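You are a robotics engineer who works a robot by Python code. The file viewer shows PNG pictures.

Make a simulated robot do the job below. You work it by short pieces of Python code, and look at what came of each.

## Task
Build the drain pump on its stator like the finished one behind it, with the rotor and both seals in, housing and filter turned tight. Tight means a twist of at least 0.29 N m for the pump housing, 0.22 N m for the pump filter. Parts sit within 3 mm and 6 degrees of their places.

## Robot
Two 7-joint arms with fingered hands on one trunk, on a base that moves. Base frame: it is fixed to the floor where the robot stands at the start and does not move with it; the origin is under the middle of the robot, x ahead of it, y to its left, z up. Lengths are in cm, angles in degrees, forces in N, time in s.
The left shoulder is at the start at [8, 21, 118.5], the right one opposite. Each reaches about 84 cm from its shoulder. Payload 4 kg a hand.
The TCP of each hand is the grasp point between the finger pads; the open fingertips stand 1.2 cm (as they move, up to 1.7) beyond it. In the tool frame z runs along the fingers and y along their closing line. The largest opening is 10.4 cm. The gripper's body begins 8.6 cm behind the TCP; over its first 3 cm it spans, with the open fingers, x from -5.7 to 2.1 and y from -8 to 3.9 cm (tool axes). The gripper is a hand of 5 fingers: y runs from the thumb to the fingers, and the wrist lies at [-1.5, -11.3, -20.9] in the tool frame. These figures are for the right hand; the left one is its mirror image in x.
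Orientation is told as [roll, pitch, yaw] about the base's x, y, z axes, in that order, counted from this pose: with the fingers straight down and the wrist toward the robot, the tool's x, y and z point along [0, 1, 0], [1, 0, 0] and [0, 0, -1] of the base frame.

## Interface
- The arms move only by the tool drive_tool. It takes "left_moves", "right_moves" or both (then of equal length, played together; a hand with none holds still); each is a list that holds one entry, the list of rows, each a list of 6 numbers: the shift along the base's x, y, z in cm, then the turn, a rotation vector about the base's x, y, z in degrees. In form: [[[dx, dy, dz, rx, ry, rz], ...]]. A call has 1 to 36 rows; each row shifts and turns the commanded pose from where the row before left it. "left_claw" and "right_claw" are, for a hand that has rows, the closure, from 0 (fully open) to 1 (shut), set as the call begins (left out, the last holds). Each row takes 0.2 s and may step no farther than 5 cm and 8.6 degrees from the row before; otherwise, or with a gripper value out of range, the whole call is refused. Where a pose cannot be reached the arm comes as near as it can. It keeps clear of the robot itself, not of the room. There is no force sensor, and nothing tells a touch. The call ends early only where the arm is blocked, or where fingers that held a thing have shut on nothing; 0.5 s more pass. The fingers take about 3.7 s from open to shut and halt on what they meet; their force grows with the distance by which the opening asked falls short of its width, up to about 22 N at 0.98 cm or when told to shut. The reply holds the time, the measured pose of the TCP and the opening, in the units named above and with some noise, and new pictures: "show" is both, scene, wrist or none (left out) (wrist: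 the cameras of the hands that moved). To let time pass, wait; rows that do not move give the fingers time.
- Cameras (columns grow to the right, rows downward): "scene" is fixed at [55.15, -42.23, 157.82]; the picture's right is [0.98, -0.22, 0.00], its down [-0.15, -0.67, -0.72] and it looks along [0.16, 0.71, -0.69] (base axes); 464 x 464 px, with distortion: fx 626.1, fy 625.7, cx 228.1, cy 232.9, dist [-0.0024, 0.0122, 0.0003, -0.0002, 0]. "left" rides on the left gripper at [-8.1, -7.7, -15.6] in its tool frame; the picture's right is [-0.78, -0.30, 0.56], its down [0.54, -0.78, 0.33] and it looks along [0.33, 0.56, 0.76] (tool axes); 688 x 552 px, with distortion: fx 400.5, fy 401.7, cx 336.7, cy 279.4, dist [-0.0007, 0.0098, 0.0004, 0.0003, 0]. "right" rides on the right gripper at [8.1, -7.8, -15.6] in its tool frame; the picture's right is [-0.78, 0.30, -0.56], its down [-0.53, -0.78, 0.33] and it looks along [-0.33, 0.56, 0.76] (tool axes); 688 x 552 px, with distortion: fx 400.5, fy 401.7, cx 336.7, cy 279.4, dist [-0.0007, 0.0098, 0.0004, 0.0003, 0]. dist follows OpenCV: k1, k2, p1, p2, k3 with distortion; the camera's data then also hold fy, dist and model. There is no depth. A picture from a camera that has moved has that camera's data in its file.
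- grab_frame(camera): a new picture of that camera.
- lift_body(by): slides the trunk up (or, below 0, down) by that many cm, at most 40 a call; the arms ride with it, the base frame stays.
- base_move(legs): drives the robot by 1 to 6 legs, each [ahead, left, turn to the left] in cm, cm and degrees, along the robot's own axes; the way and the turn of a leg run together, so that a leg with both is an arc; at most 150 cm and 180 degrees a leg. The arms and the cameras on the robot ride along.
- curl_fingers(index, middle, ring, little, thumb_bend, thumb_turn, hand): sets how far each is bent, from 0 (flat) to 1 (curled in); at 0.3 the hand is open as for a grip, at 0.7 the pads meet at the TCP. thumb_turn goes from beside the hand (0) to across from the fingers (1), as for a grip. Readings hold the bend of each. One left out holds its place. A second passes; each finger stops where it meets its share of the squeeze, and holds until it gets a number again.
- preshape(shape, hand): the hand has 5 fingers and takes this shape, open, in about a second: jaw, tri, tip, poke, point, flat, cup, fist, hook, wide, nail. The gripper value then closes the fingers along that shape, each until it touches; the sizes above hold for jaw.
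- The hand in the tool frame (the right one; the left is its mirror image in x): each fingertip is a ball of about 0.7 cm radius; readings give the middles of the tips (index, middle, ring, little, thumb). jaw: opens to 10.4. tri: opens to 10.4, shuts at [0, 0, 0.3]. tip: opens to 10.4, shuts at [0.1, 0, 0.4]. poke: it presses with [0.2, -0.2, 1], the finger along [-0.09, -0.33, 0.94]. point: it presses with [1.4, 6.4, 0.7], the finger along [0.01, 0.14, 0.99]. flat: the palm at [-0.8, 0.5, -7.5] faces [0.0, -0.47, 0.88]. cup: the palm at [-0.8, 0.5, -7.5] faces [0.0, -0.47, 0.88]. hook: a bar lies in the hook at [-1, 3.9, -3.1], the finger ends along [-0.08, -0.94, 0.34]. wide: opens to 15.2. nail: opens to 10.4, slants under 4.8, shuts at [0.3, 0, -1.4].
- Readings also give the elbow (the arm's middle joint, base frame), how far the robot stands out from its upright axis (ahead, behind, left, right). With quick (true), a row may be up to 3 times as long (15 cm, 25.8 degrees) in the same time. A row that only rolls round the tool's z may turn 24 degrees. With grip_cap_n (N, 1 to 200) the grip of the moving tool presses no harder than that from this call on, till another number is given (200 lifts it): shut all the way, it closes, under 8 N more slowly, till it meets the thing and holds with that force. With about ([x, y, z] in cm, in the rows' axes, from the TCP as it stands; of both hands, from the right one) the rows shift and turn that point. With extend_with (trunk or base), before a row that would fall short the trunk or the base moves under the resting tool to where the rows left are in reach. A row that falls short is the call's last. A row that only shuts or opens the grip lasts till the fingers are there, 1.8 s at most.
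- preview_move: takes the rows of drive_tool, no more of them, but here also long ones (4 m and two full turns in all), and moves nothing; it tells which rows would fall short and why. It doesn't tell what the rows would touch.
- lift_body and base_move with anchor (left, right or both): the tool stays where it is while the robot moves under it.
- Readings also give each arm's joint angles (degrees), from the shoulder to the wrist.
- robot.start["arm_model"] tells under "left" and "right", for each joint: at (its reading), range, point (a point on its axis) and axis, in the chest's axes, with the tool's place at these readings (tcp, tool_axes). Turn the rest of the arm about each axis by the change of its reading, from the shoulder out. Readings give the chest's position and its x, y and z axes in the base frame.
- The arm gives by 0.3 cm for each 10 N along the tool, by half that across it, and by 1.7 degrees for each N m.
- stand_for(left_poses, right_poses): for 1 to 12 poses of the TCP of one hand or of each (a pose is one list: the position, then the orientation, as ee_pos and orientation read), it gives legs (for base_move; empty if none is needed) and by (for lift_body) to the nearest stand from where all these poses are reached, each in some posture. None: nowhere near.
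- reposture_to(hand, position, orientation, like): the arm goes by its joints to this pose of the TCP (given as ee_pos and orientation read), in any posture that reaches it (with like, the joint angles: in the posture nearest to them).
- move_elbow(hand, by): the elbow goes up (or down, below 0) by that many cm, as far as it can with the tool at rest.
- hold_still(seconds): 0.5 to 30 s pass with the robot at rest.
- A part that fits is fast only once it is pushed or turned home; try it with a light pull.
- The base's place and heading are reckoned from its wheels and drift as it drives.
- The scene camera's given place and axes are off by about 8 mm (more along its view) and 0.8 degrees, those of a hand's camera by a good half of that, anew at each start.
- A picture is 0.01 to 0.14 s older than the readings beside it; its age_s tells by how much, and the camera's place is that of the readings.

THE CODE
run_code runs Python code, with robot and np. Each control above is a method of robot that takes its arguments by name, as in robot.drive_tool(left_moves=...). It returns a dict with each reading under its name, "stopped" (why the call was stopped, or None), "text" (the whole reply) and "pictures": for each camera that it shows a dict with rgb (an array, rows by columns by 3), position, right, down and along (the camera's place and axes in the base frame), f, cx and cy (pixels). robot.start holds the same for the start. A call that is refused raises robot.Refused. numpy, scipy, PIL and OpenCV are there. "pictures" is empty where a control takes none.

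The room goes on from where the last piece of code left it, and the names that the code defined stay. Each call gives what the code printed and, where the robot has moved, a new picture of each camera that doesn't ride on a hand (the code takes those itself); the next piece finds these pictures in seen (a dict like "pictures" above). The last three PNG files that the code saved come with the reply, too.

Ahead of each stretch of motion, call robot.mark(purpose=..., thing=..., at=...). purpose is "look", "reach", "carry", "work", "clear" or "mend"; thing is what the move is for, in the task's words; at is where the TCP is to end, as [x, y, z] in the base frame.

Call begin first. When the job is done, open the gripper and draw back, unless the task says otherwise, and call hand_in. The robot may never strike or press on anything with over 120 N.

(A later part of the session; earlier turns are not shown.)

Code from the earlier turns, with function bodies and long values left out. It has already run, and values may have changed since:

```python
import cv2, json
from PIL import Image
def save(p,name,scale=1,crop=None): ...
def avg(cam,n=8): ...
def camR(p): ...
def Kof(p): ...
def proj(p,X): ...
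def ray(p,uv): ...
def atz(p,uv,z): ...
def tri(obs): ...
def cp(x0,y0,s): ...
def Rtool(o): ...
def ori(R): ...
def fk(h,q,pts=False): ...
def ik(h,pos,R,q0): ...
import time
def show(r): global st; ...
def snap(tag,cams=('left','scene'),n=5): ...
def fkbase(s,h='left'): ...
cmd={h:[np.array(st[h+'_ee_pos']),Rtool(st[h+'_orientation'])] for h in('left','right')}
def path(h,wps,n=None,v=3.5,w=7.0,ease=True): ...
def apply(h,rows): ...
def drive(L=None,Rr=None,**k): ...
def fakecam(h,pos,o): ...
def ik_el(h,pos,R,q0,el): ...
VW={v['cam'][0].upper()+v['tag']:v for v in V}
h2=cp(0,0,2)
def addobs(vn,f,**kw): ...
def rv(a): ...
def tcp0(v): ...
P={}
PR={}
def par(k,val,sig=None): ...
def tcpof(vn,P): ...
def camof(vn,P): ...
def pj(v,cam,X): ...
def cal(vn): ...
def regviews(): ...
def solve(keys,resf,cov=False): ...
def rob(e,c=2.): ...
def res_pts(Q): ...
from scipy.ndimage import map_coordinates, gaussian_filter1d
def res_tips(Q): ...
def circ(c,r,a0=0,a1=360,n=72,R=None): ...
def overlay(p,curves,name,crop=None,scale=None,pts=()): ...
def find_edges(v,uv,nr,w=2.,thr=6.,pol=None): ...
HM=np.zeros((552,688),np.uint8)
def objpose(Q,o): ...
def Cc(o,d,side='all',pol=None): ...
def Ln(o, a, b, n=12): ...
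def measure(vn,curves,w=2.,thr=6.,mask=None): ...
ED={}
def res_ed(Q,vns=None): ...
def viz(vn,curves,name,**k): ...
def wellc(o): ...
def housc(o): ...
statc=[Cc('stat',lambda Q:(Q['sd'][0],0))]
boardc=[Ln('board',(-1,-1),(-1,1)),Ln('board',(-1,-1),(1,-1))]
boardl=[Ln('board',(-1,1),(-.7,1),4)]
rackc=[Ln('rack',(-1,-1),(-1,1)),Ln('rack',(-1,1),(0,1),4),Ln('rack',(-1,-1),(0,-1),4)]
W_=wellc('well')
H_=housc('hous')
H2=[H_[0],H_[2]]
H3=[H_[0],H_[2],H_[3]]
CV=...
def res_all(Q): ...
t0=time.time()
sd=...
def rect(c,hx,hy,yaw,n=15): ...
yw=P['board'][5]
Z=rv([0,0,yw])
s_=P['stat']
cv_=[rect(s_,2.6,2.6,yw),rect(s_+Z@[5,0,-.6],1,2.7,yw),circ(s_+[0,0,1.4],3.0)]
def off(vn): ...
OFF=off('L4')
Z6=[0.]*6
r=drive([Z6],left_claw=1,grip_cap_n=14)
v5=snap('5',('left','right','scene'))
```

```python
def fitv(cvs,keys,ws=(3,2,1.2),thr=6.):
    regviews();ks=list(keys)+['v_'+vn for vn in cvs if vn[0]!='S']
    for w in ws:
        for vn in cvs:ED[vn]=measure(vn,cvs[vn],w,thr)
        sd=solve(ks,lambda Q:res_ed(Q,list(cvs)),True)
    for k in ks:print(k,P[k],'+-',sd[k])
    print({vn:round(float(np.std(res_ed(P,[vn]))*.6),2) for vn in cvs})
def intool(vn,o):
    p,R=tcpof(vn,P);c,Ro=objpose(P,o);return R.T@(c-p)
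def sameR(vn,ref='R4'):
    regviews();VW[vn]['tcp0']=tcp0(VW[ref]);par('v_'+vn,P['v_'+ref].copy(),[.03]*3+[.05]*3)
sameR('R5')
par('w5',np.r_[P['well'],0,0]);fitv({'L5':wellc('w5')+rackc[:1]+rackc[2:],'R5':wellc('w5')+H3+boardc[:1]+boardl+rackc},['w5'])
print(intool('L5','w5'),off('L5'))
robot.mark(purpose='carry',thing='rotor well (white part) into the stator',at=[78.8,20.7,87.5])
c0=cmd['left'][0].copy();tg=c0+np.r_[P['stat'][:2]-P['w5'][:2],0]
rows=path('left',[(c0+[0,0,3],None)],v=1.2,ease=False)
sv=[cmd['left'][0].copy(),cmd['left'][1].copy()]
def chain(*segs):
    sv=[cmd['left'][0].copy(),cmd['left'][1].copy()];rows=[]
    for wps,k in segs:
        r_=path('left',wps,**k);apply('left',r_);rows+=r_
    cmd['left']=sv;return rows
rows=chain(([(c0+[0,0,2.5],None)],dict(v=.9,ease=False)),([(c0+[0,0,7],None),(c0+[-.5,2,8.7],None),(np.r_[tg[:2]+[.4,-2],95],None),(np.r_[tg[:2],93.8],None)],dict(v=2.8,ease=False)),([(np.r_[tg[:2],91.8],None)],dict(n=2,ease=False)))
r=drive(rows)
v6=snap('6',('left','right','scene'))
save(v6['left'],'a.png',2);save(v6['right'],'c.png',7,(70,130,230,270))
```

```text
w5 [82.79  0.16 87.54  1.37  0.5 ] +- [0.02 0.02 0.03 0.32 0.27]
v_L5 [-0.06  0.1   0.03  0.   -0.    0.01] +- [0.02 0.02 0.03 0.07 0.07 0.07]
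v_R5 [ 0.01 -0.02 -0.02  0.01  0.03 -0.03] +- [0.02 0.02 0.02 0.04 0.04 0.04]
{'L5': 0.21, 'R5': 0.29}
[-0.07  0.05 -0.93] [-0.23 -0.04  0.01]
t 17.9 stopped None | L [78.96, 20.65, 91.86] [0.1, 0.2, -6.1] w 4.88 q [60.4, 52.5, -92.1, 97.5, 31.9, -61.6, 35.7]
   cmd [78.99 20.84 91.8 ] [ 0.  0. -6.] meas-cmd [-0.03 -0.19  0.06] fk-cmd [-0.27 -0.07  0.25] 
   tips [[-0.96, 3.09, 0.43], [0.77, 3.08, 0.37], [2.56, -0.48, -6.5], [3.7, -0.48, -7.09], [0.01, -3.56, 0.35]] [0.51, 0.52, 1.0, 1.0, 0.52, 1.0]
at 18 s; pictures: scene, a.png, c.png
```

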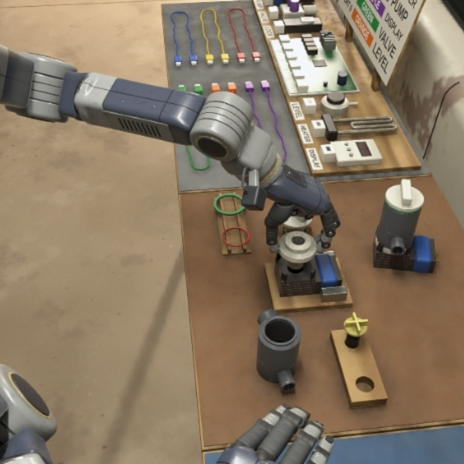

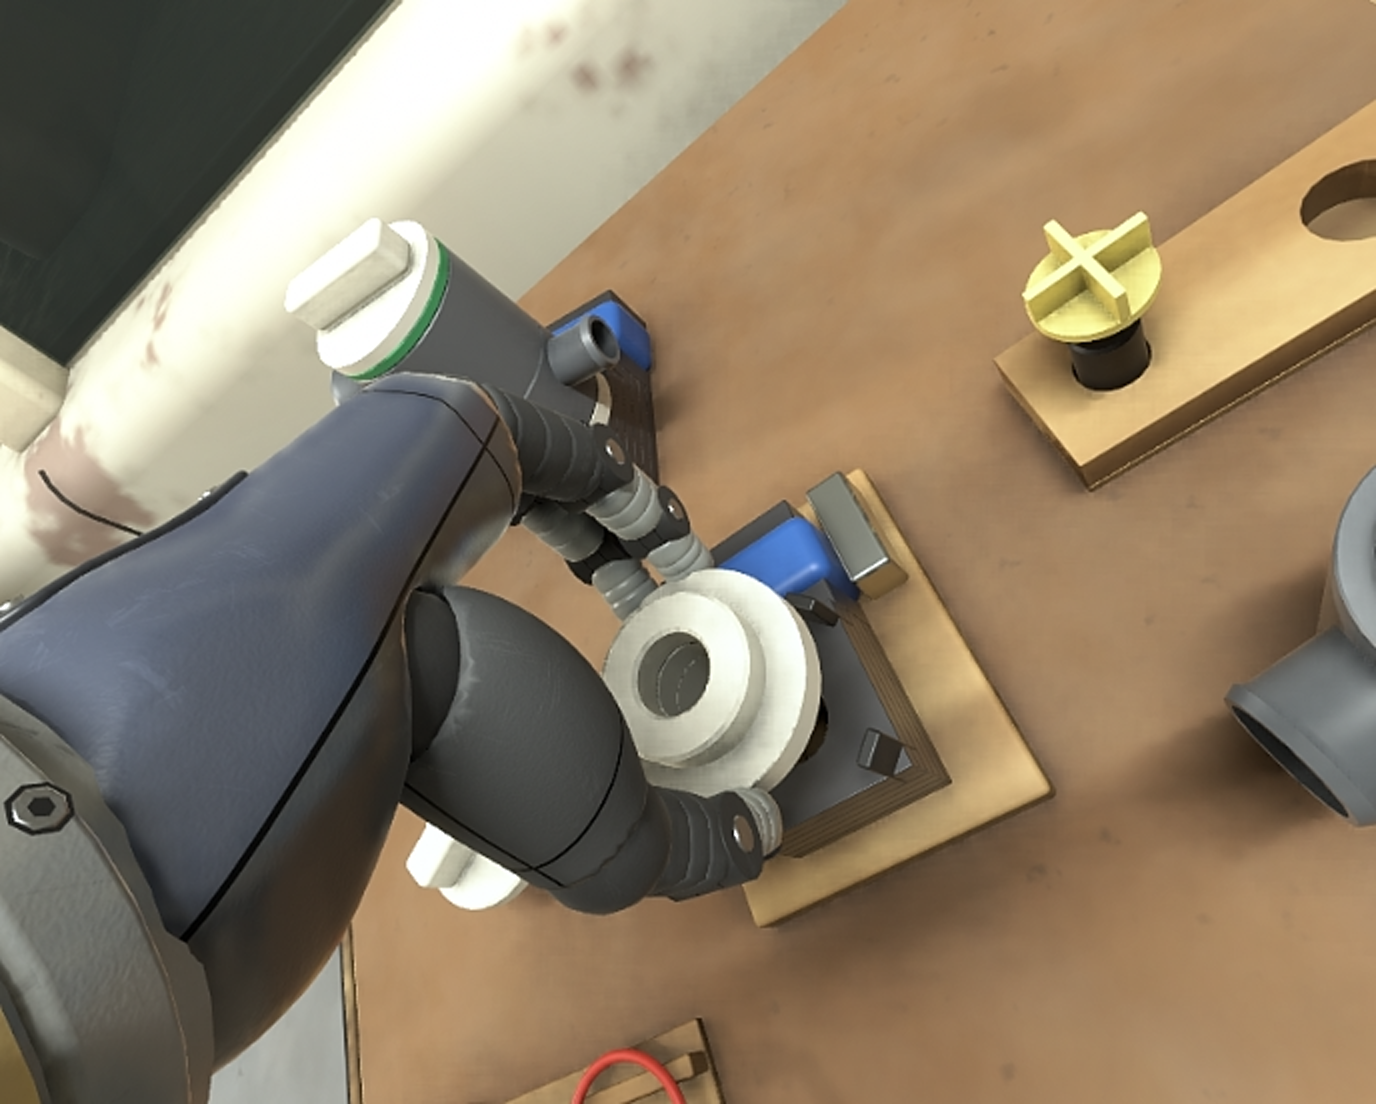

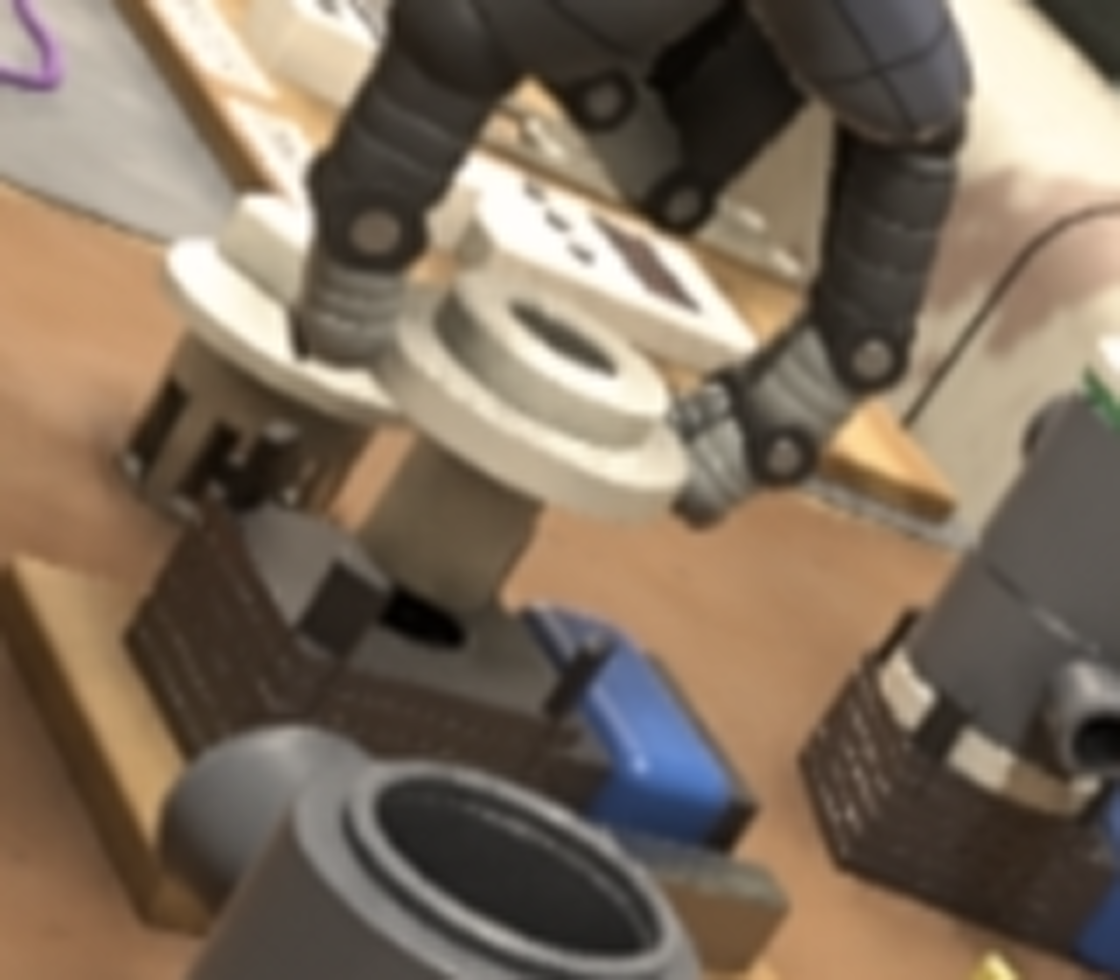

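```python
def Sil(o,d,sg,vn,n=8):  # silhouette line of a cylinder; d(Q)->(r,z0,z1)
    def fn(Q,t):
        c,R=objpose(Q,o);r,z0,z1=d(Q);e=R.T@(camof(vn,P)[0]-c);a=np.arctan2(e[1],e[0])+sg*np.arccos(r/np.hypot(e[0],e[1]))
        return c+np.c_[r*np.cos(a)+0*t,r*np.sin(a)+0*t,z0+(z1-z0)*t]@R.T
    return dict(fn=fn,ts=lambda vn:np.linspace(0,1,n),pol=None,name=o)
def sils(o,d,vn,n=8): return [Sil(o,d,s,vn,n) for s in(1,-1)]
sameR('R6')
p,R=tcpof('L6',P);par('w6',np.r_[p+R@intool('L5','w5'),0,0]);par('tr',[1.17],[.1])
addobs('L6',h2,rotor_top=(1084,256),rack_nl=(1082,465),board_nr=(1050,790),board_nl=(759,925),board_fr=(860,469),clamp=(854,579),stat_nr_bot=(951,783))
rackc=[Ln('rack',(-1,-1),(-1,1)),Ln('rack',(-1,1),(.7,1),6),Ln('rack',(-1,-1),(0,-1),4)]
CV6={'L6':wellc('w6')+boardc+rackc,'R6':wellc('w6')[:2]+[Cc('w6',lambda Q:(Q['wd'][3],-Q['wd'][2]),'near')]+wellc('w6')[3:]+H3+boardc[:1]+boardl+rackc+sils('w6',lambda Q:(Q['tr'][0],-3.2,-4.3),'R6'),'S6':wellc('w6')}
fitv(CV6,['w6','tr'])
sd=solve(list(P),res_all,True)
for k in('m_left','m_right','stat','w6','w5','wd','hd','sd','tr'):print(k,P[k],sd[k])
print(intool('L6','w6'),intool('L5','w5'),off('L6'),off('L5'))
c,Ro=objpose(P,'w6');print('tube tip',c+Ro@[0,0,-4.9]-P['stat'])
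viz('L6',CV6['L6'][:6]+statc,'a.png');viz('R6',CV6['R6'][:4]+CV6['R6'][-2:]+statc+[Cc('w6',lambda Q:(Q['tr'][0],-4.9),'near')],'b.png');viz('S6',CV6['S6']+statc,'c.png');
```

```text
w6 [78.83 20.69 92.69  1.38  0.25] +- [0.02 0.02 0.02 0.26 0.24]
tr [1.22] +- [0.02]
v_L6 [-0.1   0.08 -0.01  0.02 -0.05  0.01] +- [0.01 0.01 0.02 0.06 0.06 0.05]
v_R6 [-0.    0.01 -0.01  0.01  0.04  0.01] +- [0.02 0.02 0.02 0.04 0.04 0.03]
{'L6': 0.22, 'R6': 0.25, 'S6': 0.31}
m_left [ 0.43 -0.48 -0.2  -0.13 -0.09 -0.14] [0.07 0.07 0.08 0.07 0.07 0.1 ]
m_right [-0.39  0.14 -0.36  0.36  0.03  0.76] [0.09 0.08 0.11 0.08 0.08 0.1 ]
stat [78.84 20.7  86.69] [0.08 0.08 0.09]
w6 [78.86 20.65 92.69  1.4   0.26] [0.07 0.07 0.08 0.27 0.25]
w5 [82.81  0.12 87.53  1.32  0.53] [0.07 0.07 0.09 0.32 0.28]
wd [0.99 1.95 0.92 2.9  1.78] [0.   0.01 0.01 0.01 0.01]
hd [2.04 2.35 2.88 0.48 8.33] [0.01 0.05 0.01 0.01 0.02]
sd [1.23] [0.01]
tr [1.22] [0.02]
[-0.1   0.01 -0.92] [-0.07  0.04 -0.94] [-0.13 -0.1  -0.02] [-0.2  -0.08  0.  ]
tube tip [-0.01  0.07  1.11]
a.png crop (282, 226, 534, 475) scale 3
b.png crop (102, 158, 181, 237) scale 12
c.png crop (263, 215, 331, 288) scale 13
at 18 s; pictures: a.png, b.png, c.png
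```

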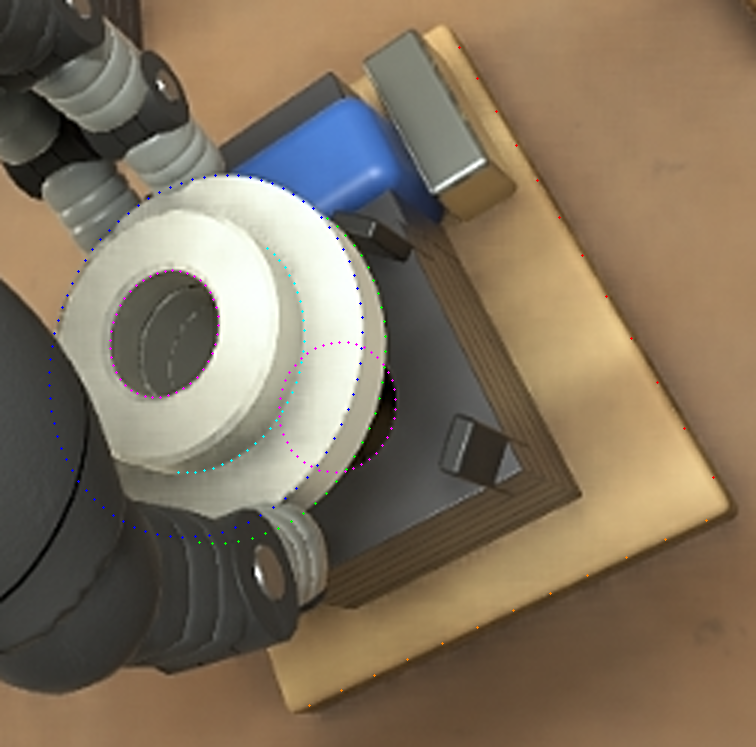

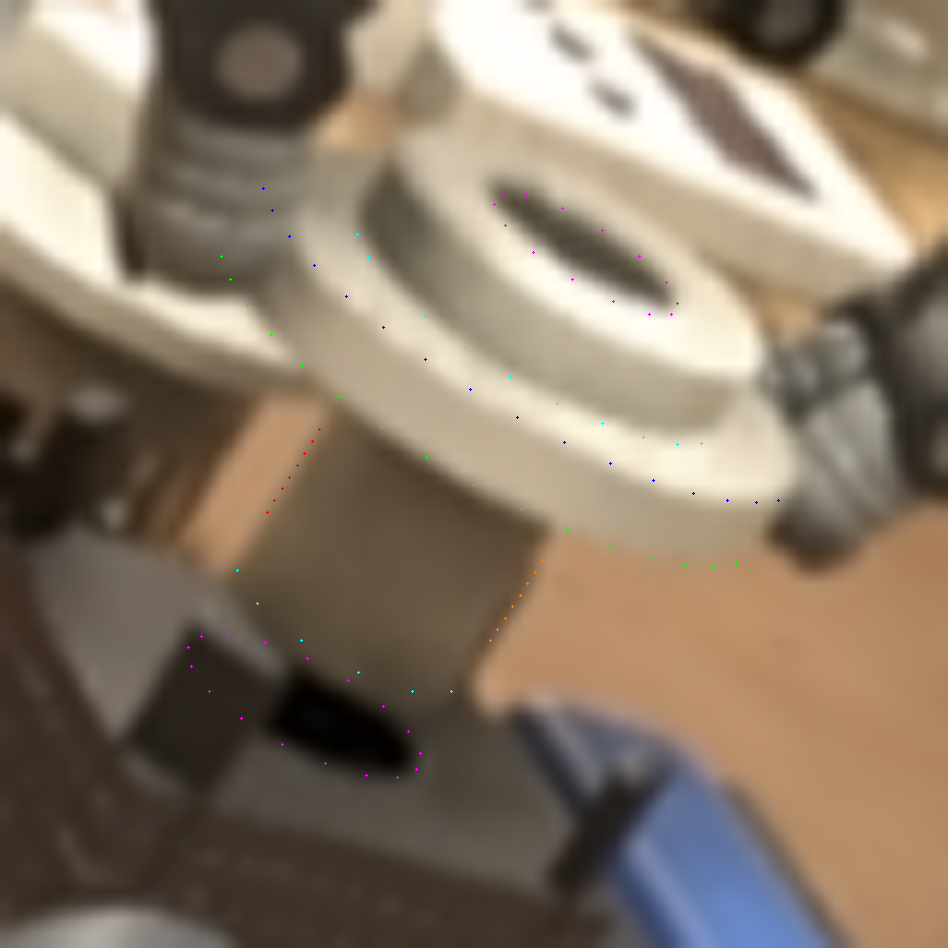

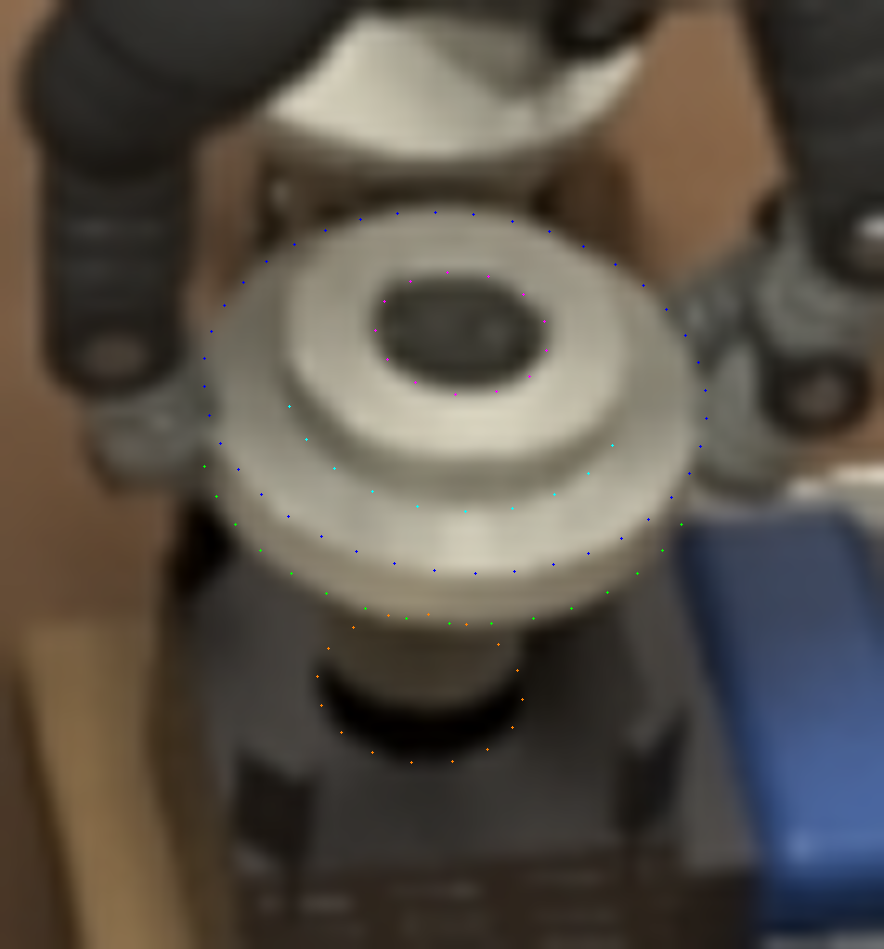

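```python
def align(o,vn,zoff,tgt,g=.85):
    """commanded pose that brings the object's axis point zoff to tgt with the tilt taken out"""
    c,Ro=objpose(P,o);pt=c+Ro@[0,0,zoff];p,R=tcpof(vn,P);D=rv(-g*np.r_[P[o][3:5],0]) if len(P[o])>3 else np.eye(3)
    pn=np.array(tgt)+D@(p-pt);c0,R0_=VW[vn]['st']['cmd']
    return c0+(pn-p),D@R0_
p1,R1=align('w6','L6',-4.,np.r_[P['stat'][:2],P['stat'][2]+1.45])
print(p1-cmd['left'][0])
r=drive(chain(([(p1,R1)],dict(n=2,ease=False)),([(p1-[0,0,1.1],None)],dict(n=3,ease=False))))
def look(tag,cams=('left','right','scene')):
    v=snap(tag,cams);regviews()
    if 'right' in cams:sameR('R'+tag)
    return v
v7=look('7')
def fitwell(tag,prev):
    o='w'+tag;p,R=tcpof('L'+tag,P);par(o,np.r_[p+R@intool('L'+prev,'w'+prev),0,0])
    fitv({'L'+tag:wellc(o)+boardc+rackc,'R'+tag:wellc(o)[:2]+[Cc(o,lambda Q:(Q['wd'][3],-Q['wd'][2]),'near')]+wellc(o)[3:]+H3+boardc[:1]+boardl+rackc,'S'+tag:wellc(o)},[o])
    print('intool',intool('L'+tag,o),'rel stator',P[o][:3]-P['stat'],'off',off('L'+tag))
fitwell('7','6')
save(v7['right'],'c.png',7,(70,130,230,270))
```

```text
[-0.01  0.02 -0.56]
t 19.2 stopped None | L [78.93, 20.83, 90.19] [-1.3, -0.2, -6.1] w 4.89 q [61.7, 50.3, -93.5, 95.6, 31.1, -58.3, 34.6]
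   cmd [78.98 20.86 90.14] [-1.16 -0.34 -6.  ] meas-cmd [-0.05 -0.03  0.05] fk-cmd [-0.32 -0.12  0.13] 
   tips [[-0.96, 3.09, 0.43], [0.77, 3.08, 0.37], [2.56, -0.48, -6.5], [3.7, -0.48, -7.09], [0.01, -3.56, 0.35]] [0.51, 0.52, 1.0, 1.0, 0.52, 1.0]
w7 [78.83 20.72 90.99  0.23  0.22] +- [0.01 0.02 0.02 0.3  0.26]
v_L7 [-0.02  0.   -0.03  0.02 -0.02 -0.05] +- [0.01 0.01 0.02 0.06 0.06 0.05]
v_R7 [-0.01  0.   -0.02  0.04  0.04  0.  ] +- [0.02 0.02 0.02 0.04 0.04 0.04]
{'L7': 0.2, 'R7': 0.25, 'S7': 0.25}
intool [-0.1   0.01 -0.92] rel stator [-0.01  0.02  4.3 ] off [-0.15 -0.07 -0.07]
at 19 s; pictures: scene, c.png
```

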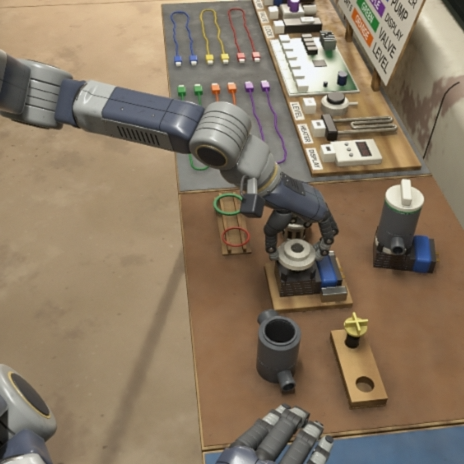

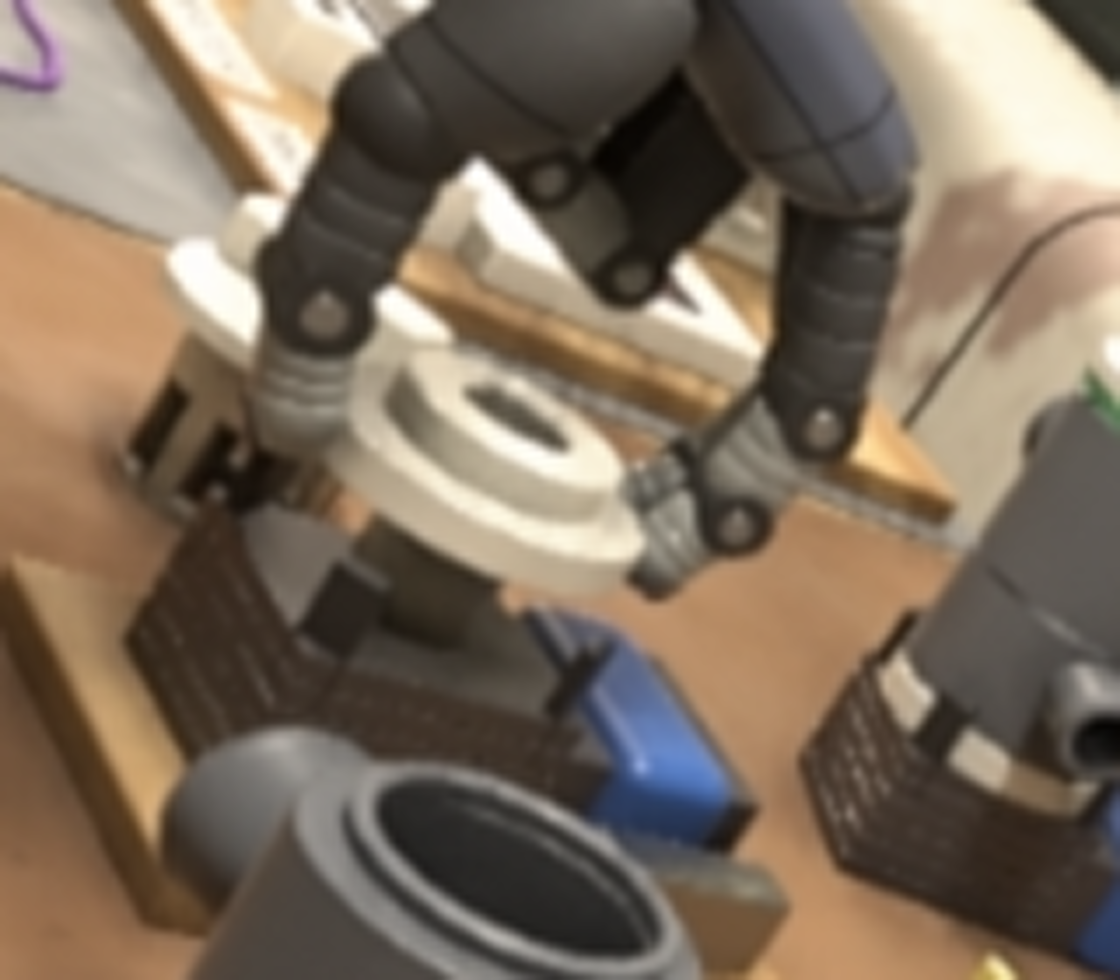

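```python
def dz(*a): return [[0,0,float(x),0,0,0] for x in a]
robot.mark(purpose='work',thing='rotor well: press it home in the stator',at=[78.8,20.8,87.5])
r=drive(dz(-.6,-.7,-.6,-.45,-.3,-.2))
v8=look('8');fitwell('8','7')
save(v8['right'],'c.png',7,(70,130,230,270));save(v8['left'],'b.png',4,(240,230,540,500))
```

```text
t 20.7 stopped None | L [78.86, 20.82, 87.6] [-1.2, -0.4, -5.9] w 4.89 q [62.2, 48.0, -95.8, 92.3, 28.6, -54.1, 34.5]
   cmd [78.98 20.86 87.29] [-1.16 -0.34 -6.  ] meas-cmd [-0.12 -0.04  0.31] fk-cmd [-0.24 -0.13  0.45] 
   tips [[-0.96, 3.09, 0.43], [0.77, 3.08, 0.37], [2.56, -0.48, -6.5], [3.7, -0.48, -7.09], [0.01, -3.56, 0.35]] [0.51, 0.52, 1.0, 1.0, 0.52, 1.0]
w8 [78.84 20.72 88.48  0.37  0.29] +- [0.01 0.01 0.02 0.31 0.25]
v_L8 [ 0.01 -0.04 -0.07  0.02 -0.01 -0.06] +- [0.01 0.01 0.02 0.06 0.07 0.05]
v_R8 [-0.01 -0.   -0.01  0.04  0.03  0.02] +- [0.02 0.02 0.02 0.04 0.04 0.04]
{'L8': 0.22, 'R8': 0.26, 'S8': 0.25}
intool [-0.11  0.01 -1.  ] rel stator [-0.    0.02  1.8 ] off [-0.14 -0.05  0.19]
at 21 s; pictures: scene, c.png, b.png
```

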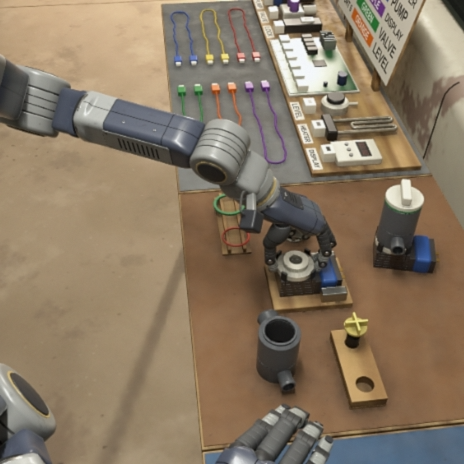

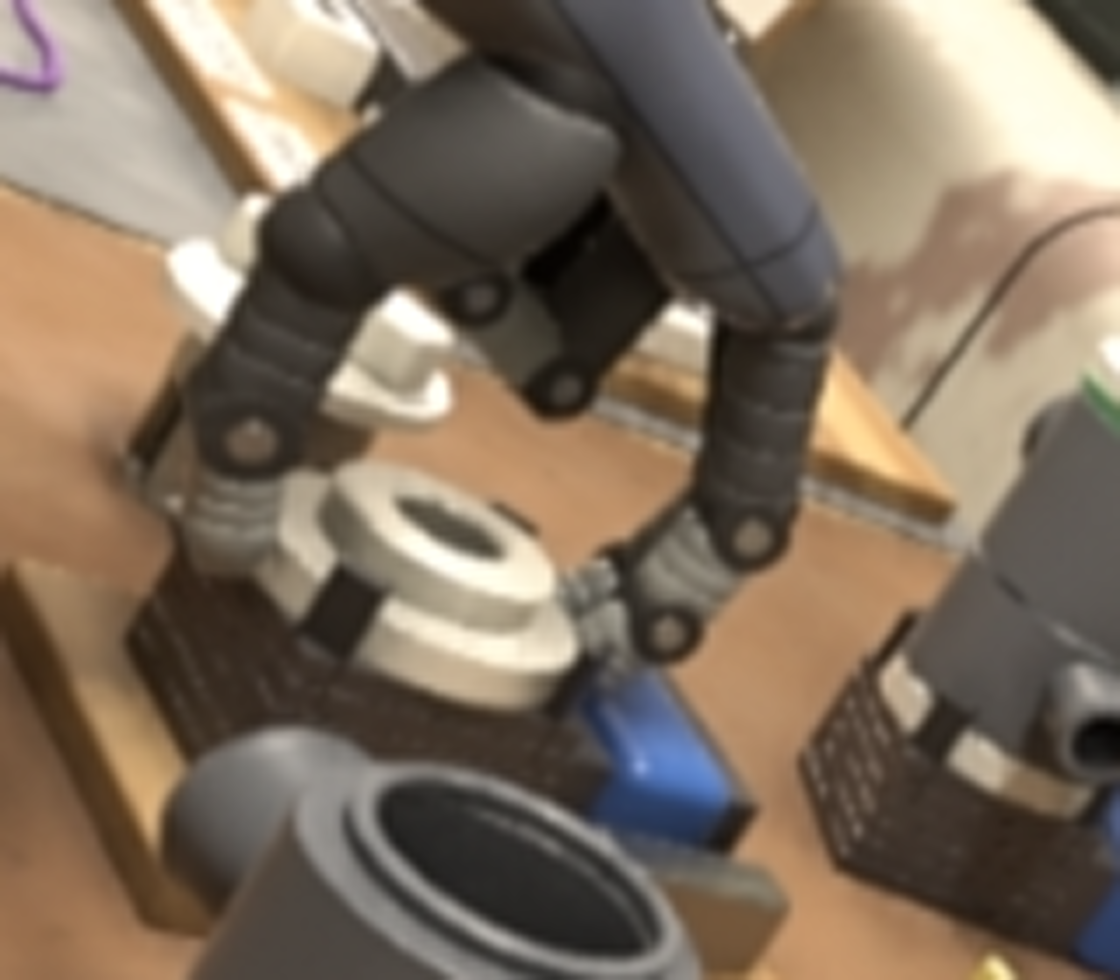

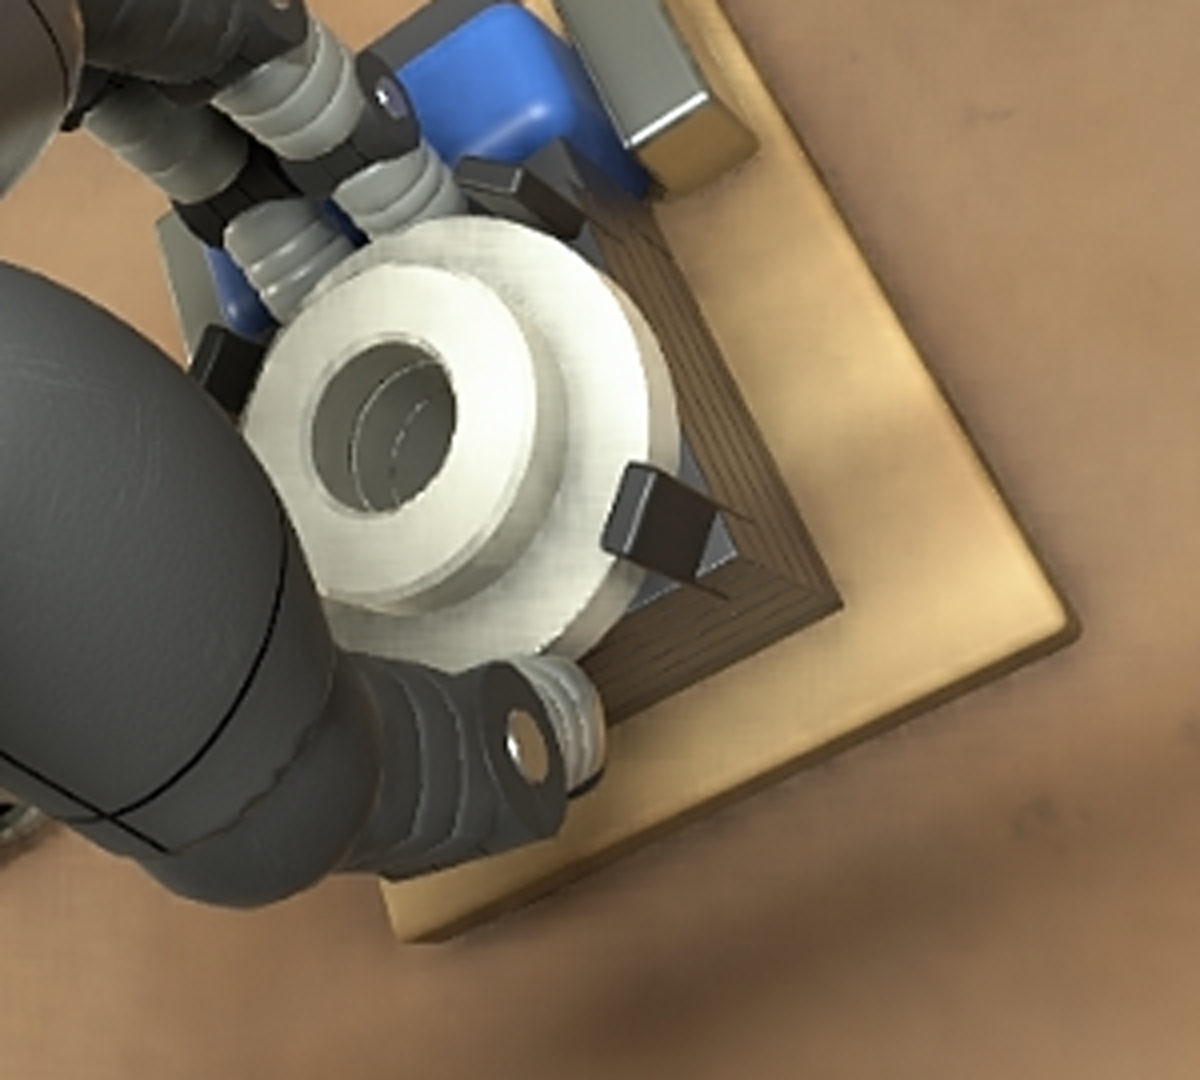

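```python
robot.mark(purpose='work',thing='rotor well: light pull to check that it holds',at=[78.8,20.8,87.8])
r=drive(dz(.3,.25))
v9=look('9');fitwell('9','8')
```

```text
t 21.3 stopped None | L [78.85, 20.7, 87.85] [-1.2, -0.3, -6.0] w 4.89 q [62.1, 48.3, -95.6, 92.8, 29.0, -54.8, 34.5]
   cmd [78.98 20.86 87.84] [-1.16 -0.34 -6.  ] meas-cmd [-0.13 -0.16  0.01] fk-cmd [-0.41 -0.24  0.1 ] 
   tips [[-0.96, 3.09, 0.43], [0.77, 3.08, 0.37], [2.56, -0.48, -6.5], [3.7, -0.48, -7.09], [0.01, -3.56, 0.35]] [0.51, 0.52, 1.0, 1.0, 0.52, 1.0]
w9 [78.83 20.7  88.64  0.34  0.34] +- [0.01 0.01 0.02 0.32 0.28]
v_L9 [ 0.02  0.08 -0.06  0.03 -0.01 -0.05] +- [0.01 0.01 0.02 0.06 0.07 0.05]
v_R9 [ 0.   -0.   -0.02  0.02  0.04  0.01] +- [0.02 0.02 0.02 0.04 0.04 0.04]
{'L9': 0.2, 'R9': 0.26, 'S9': 0.24}
intool [-0.11  0.01 -0.93] rel stator [-0.01  0.    1.96] off [-0.15 -0.07 -0.13]
at 21 s; pictures: scene
```

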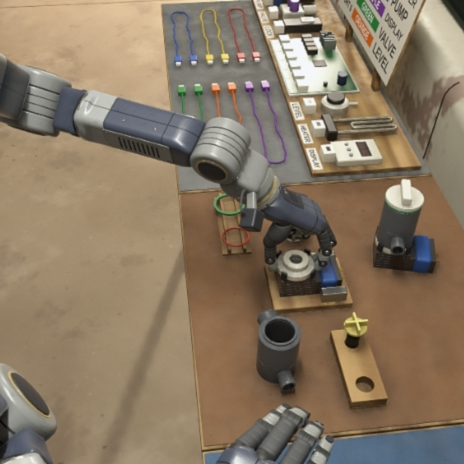

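```python
def diffim(a,b,crop,s):
    A=a['rgb'].astype(float);B=b['rgb'].astype(float);B*=A.mean()/B.mean();D=np.clip(128+3*(B-A),0,255).astype(np.uint8)
    ims=[cv2.resize(np.ascontiguousarray(x[crop[1]:crop[3],crop[0]:crop[2]]),None,fx=s,fy=s,interpolation=cv2.INTER_CUBIC) for x in(a['rgb'],b['rgb'],D)]
    return np.hstack(ims)
Image.fromarray(diffim(v8['right'],v9['right'],(65,180,190,270),5)).save('a.png')
Image.fromarray(diffim(v8['scene'],v9['scene'],(255,235,360,320),6)).save('b.png')
for vn in('L6','L7','L8','L9'):
    par('sb',np.r_[P['stat'][:2],83.1,2.62,2.62,-6.1],[.001,.001,1,.001,.001,1])
    sbc=[Ln('sb',(-1,-1),(-1,0)),Ln('sb',(-1,-1),(1,-1))];sv=ED[vn]
    for w in(3,1.5):
        ED[vn]=measure(vn,sbc,w);solve(['sb'],lambda Q:res_ed(Q,[vn]))
    ED[vn]=sv;print(vn,P['sb'])
del P['sb']
save(v9['left'],'c.png',4,(240,230,540,500))
```

```text
L6 [78.84 20.7  82.87  2.62  2.62 -5.51]
L7 [78.84 20.7  82.88  2.62  2.62 -5.62]
L8 [78.84 20.7  82.9   2.62  2.62 -5.51]
L9 [78.84 20.7  82.88  2.62  2.62 -5.49]
at 21 s; pictures: a.png, b.png, c.png
```

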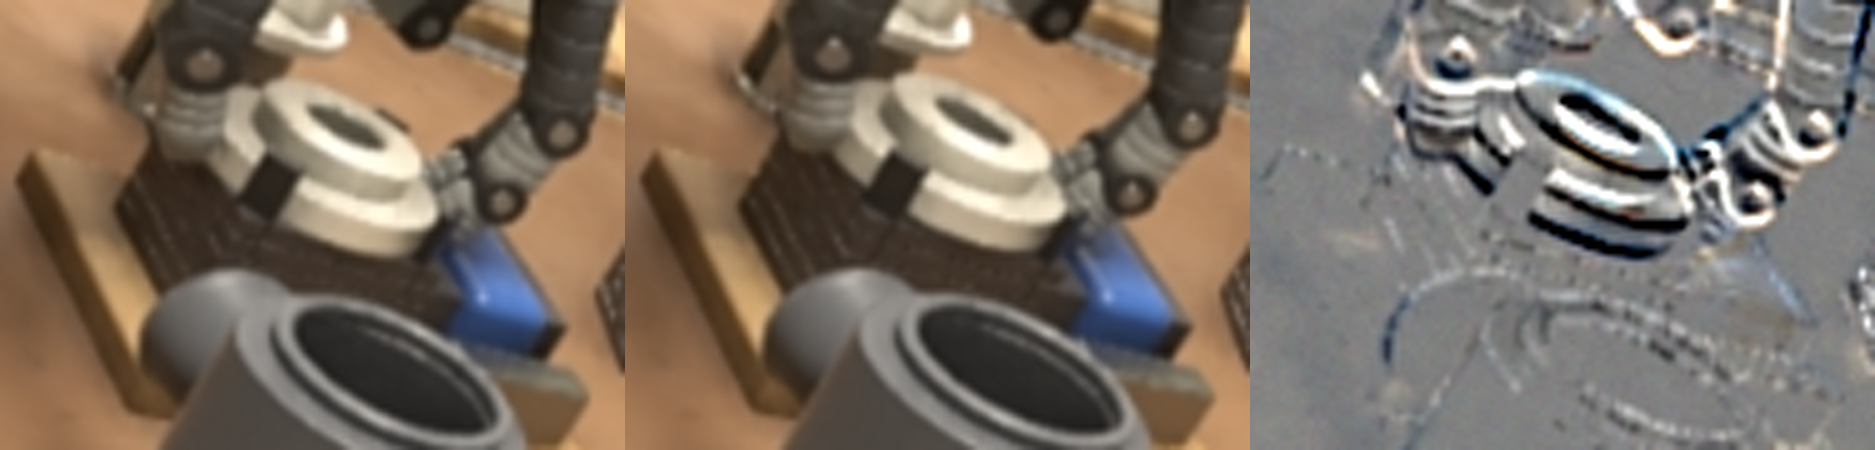

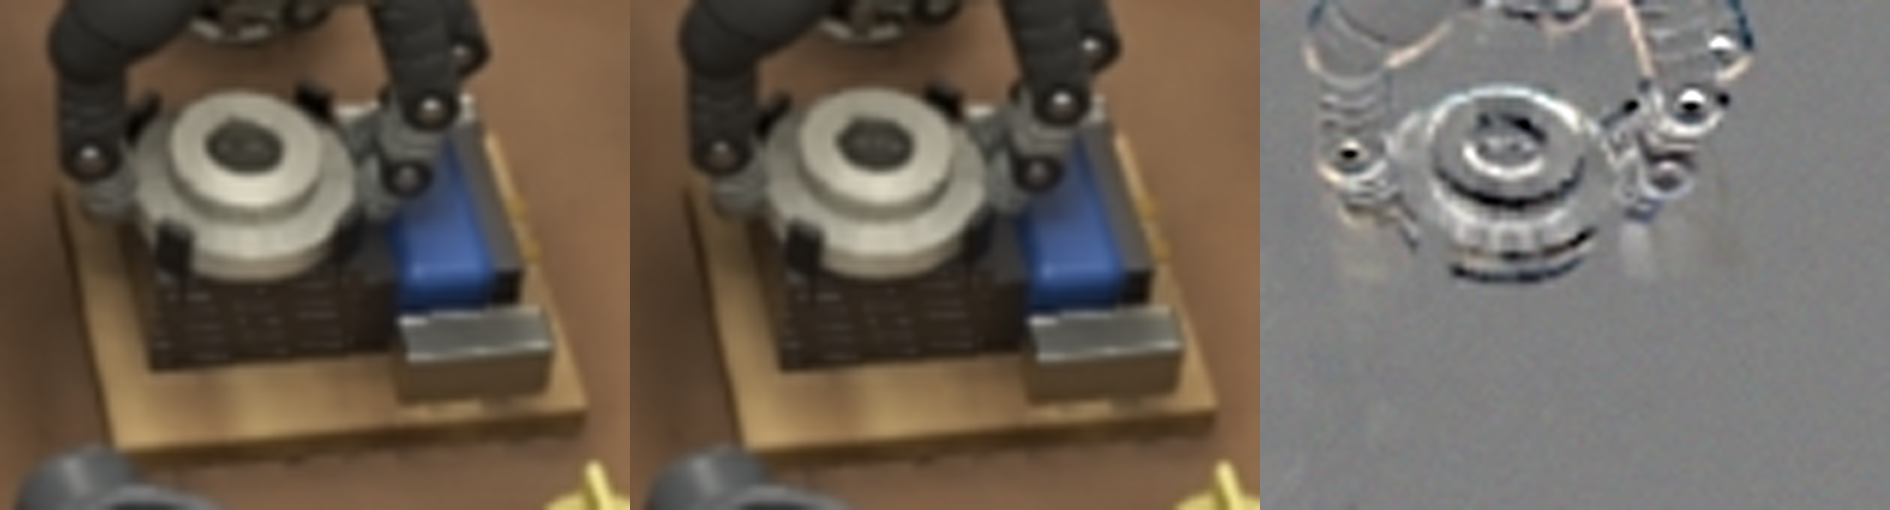

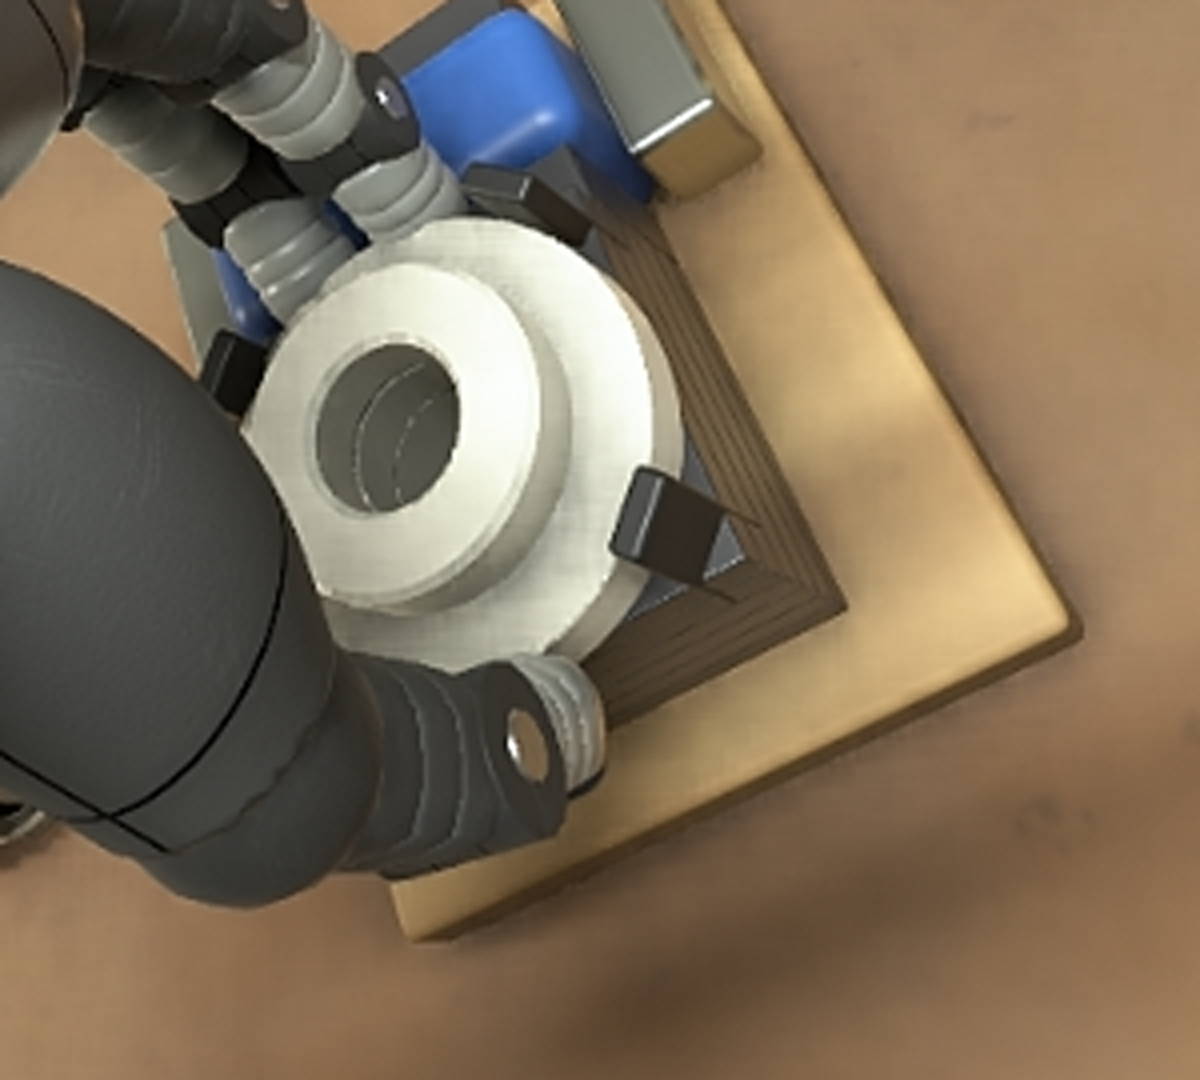

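```python
robot.mark(purpose='work',thing='rotor well: press it home in the stator',at=[78.8,20.8,87.4])
r=drive(dz(.5,.6,.3,-.4,-.7,-.5,-.4,-.3,-.25),left_claw=1,grip_cap_n=200)
v10=look('10');fitwell('10','9')
save(v10['right'],'c.png',7,(70,130,230,270))
```

```text
t 23.3 stopped None | L [78.85, 20.84, 87.5] [-1.2, -0.7, -6.1] w 4.62 q [62.2, 47.3, -95.4, 91.9, 28.2, -53.9, 33.9]
   cmd [78.98 20.86 86.69] [-1.16 -0.34 -6.  ] meas-cmd [-0.13 -0.02  0.81] fk-cmd [-0.21 -0.22  0.99] 
   tips [[-0.82, 3.1, 0.42], [1.04, 3.01, 0.35], [2.54, -0.39, -6.61], [3.7, -0.48, -7.09], [-0.03, -3.45, 0.34]] [0.52, 0.52, 1.0, 1.0, 0.55, 1.0]
w10 [78.85 20.72 88.49  0.39  0.31] +- [0.02 0.01 0.02 0.31 0.25]
v_L10 [ 0.04  0.   -0.13  0.02 -0.01 -0.04] +- [0.01 0.01 0.02 0.06 0.07 0.05]
v_R10 [-0.03  0.   -0.03  0.04  0.05  0.05] +- [0.02 0.02 0.02 0.04 0.04 0.04]
{'L10': 0.22, 'R10': 0.24, 'S10': 0.27}
intool [-0.07  0.01 -1.09] rel stator [0.   0.02 1.8 ] off [-0.12 -0.09  0.7 ]
at 23 s; pictures: scene, c.png
```

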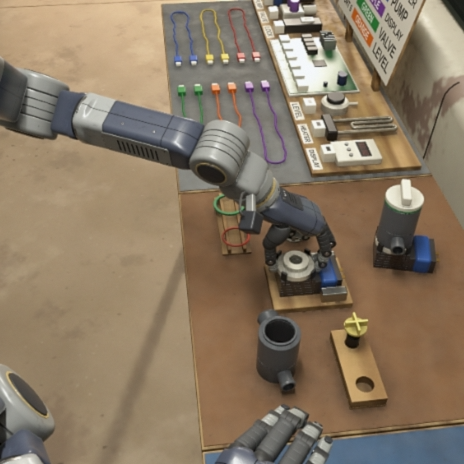

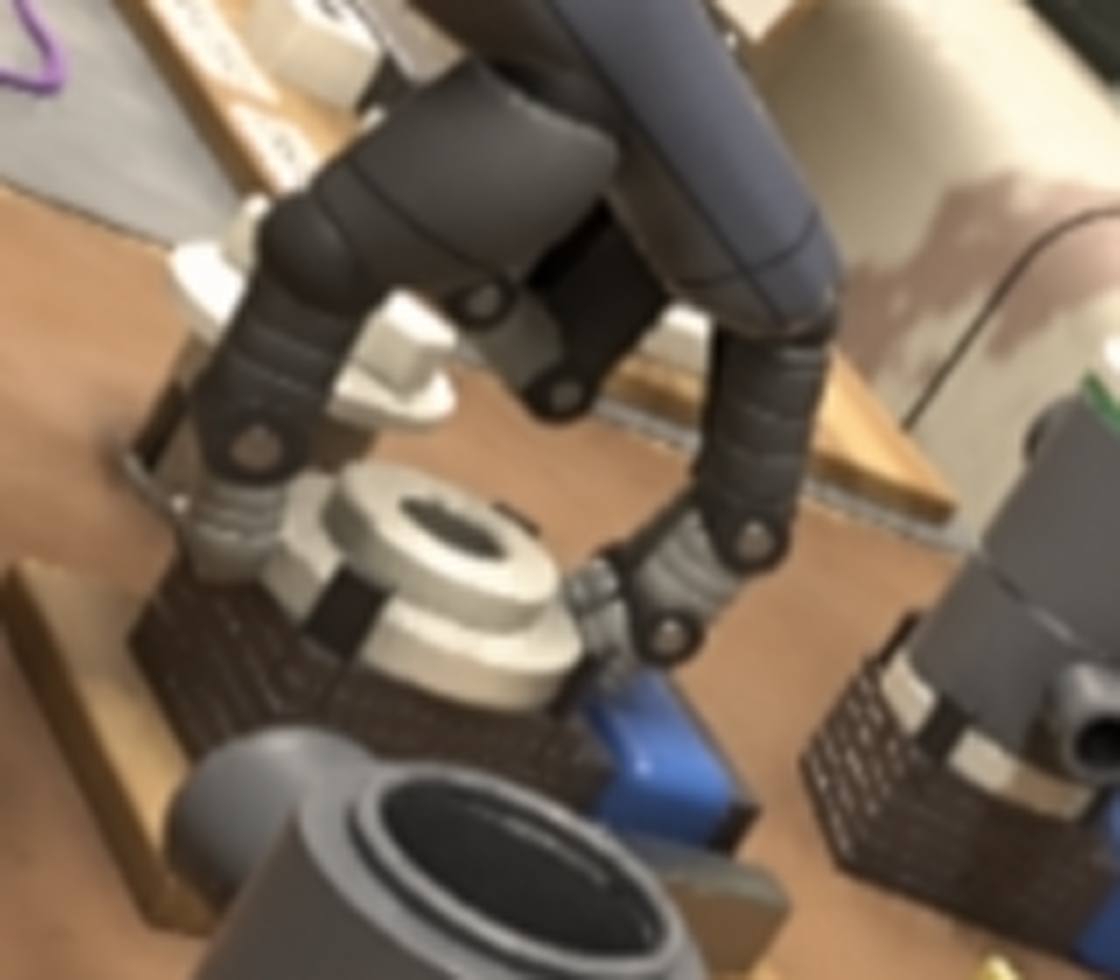

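```python
robot.mark(purpose='work',thing='rotor well: light pull to check that it holds',at=[78.8,20.8,87.8])
r=drive(dz(.5,.4,.25))
v11=look('11');fitwell('11','10')
```

```text
t 24.4 stopped None | L [78.83, 20.71, 87.85] [-1.2, -0.3, -6.1] w 4.53 q [62.2, 48.4, -95.6, 92.9, 29.0, -54.9, 34.6]
   cmd [78.98 20.86 87.84] [-1.16 -0.34 -6.  ] meas-cmd [-0.15 -0.15  0.01] fk-cmd [-0.38 -0.08  0.17] 
   tips [[-0.97, 3.14, 0.41], [0.85, 3.13, 0.48], [2.54, -0.39, -6.61], [3.7, -0.48, -7.09], [0.2, -3.4, 0.24]] [0.51, 0.51, 1.0, 1.0, 0.56, 1.0]
w11 [78.87 20.79 88.71 -0.71  0.92] +- [0.01 0.01 0.02 0.31 0.28]
v_L11 [-0.01  0.04 -0.07  0.02 -0.02 -0.04] +- [0.01 0.01 0.02 0.06 0.07 0.05]
v_R11 [-0.   -0.01 -0.03  0.02  0.04 -0.01] +- [0.02 0.02 0.02 0.04 0.04 0.04]
{'L11': 0.23, 'R11': 0.26, 'S11': 0.26}
intool [-0.02  0.04 -0.94] rel stator [0.03 0.09 2.02] off [-0.14 -0.07 -0.07]
at 24 s; pictures: scene
```

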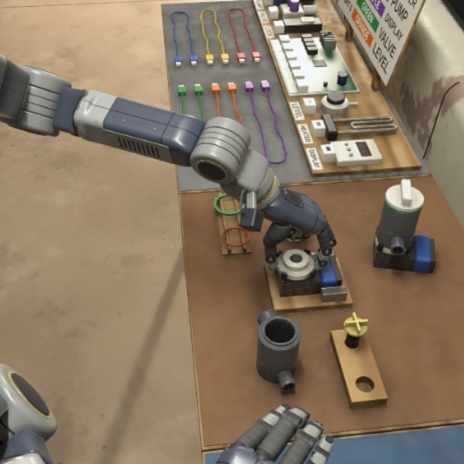

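```python
par('rot',P['p_rotor_top']);par('rd',[1.7,1.0,1.2,.9,3.0],[1,.3,.3,.2,.5])
def rotc(o): return [Cc(o,lambda Q:(Q['rd'][0],-Q['rd'][1]),'far'),Cc(o,lambda Q:(Q['rd'][0],-Q['rd'][2]),'near')]
def magc(o,vn,z0=-3.6,z1=-4.5): return sils(o,lambda Q:(Q['rd'][3],z0,z1),vn,5)
for w in(2.5,1.5):
    for vn in('L6','L7','L8','L3','R4','R3','S0','L0','R0'):
        ED[vn]=[e for e in ED[vn] if e[0]['name']!='rot']+measure(vn,rotc('rot')+(magc('rot',vn) if vn!='L3' else []),w)
    sd=solve(['rot','rd'],lambda Q:np.r_[res_ed(Q),(Q['rot']-Q['p_rotor_top'])/[.05,.05,.01]],True)
print(P['rot'],P['rd'],sd,P['p_rotor_top'])
def cross(c,yaw,r=1.68,R=np.eye(3)):
    t=np.linspace(-r,r,21);return c+np.vstack([np.c_[t,0*t,0*t],np.c_[0*t,t,0*t]])@(R@rv([0,0,yaw])).T
for vn,nm in(('L8','a.png'),('R4','b.png'),('L3','c.png')):
    overlay(cal(vn),[c['fn'](P,c['ts'](vn)) for c in rotc('rot')+magc('rot',vn)]+[cross(P['rot'],-4),circ(P['rot']-[0,0,3.0],.9),circ(np.r_[P['rot'][:2],83.85],1.05)],nm)
```

```text
[83.47  7.15 88.89] [1.6  1.09 1.41 0.93 3.  ] {'rot': array([0.01, 0.01, 0.01]), 'rd': array([0.01, 0.02, 0.02, 0.01, 0.5 ])} [83.38  7.15 88.89]
a.png crop (477, 24, 588, 173) scale 6
b.png crop (172, 250, 241, 324) scale 13
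c.png crop (435, 246, 508, 318) scale 13
at 24 s; pictures: a.png, b.png, c.png
```

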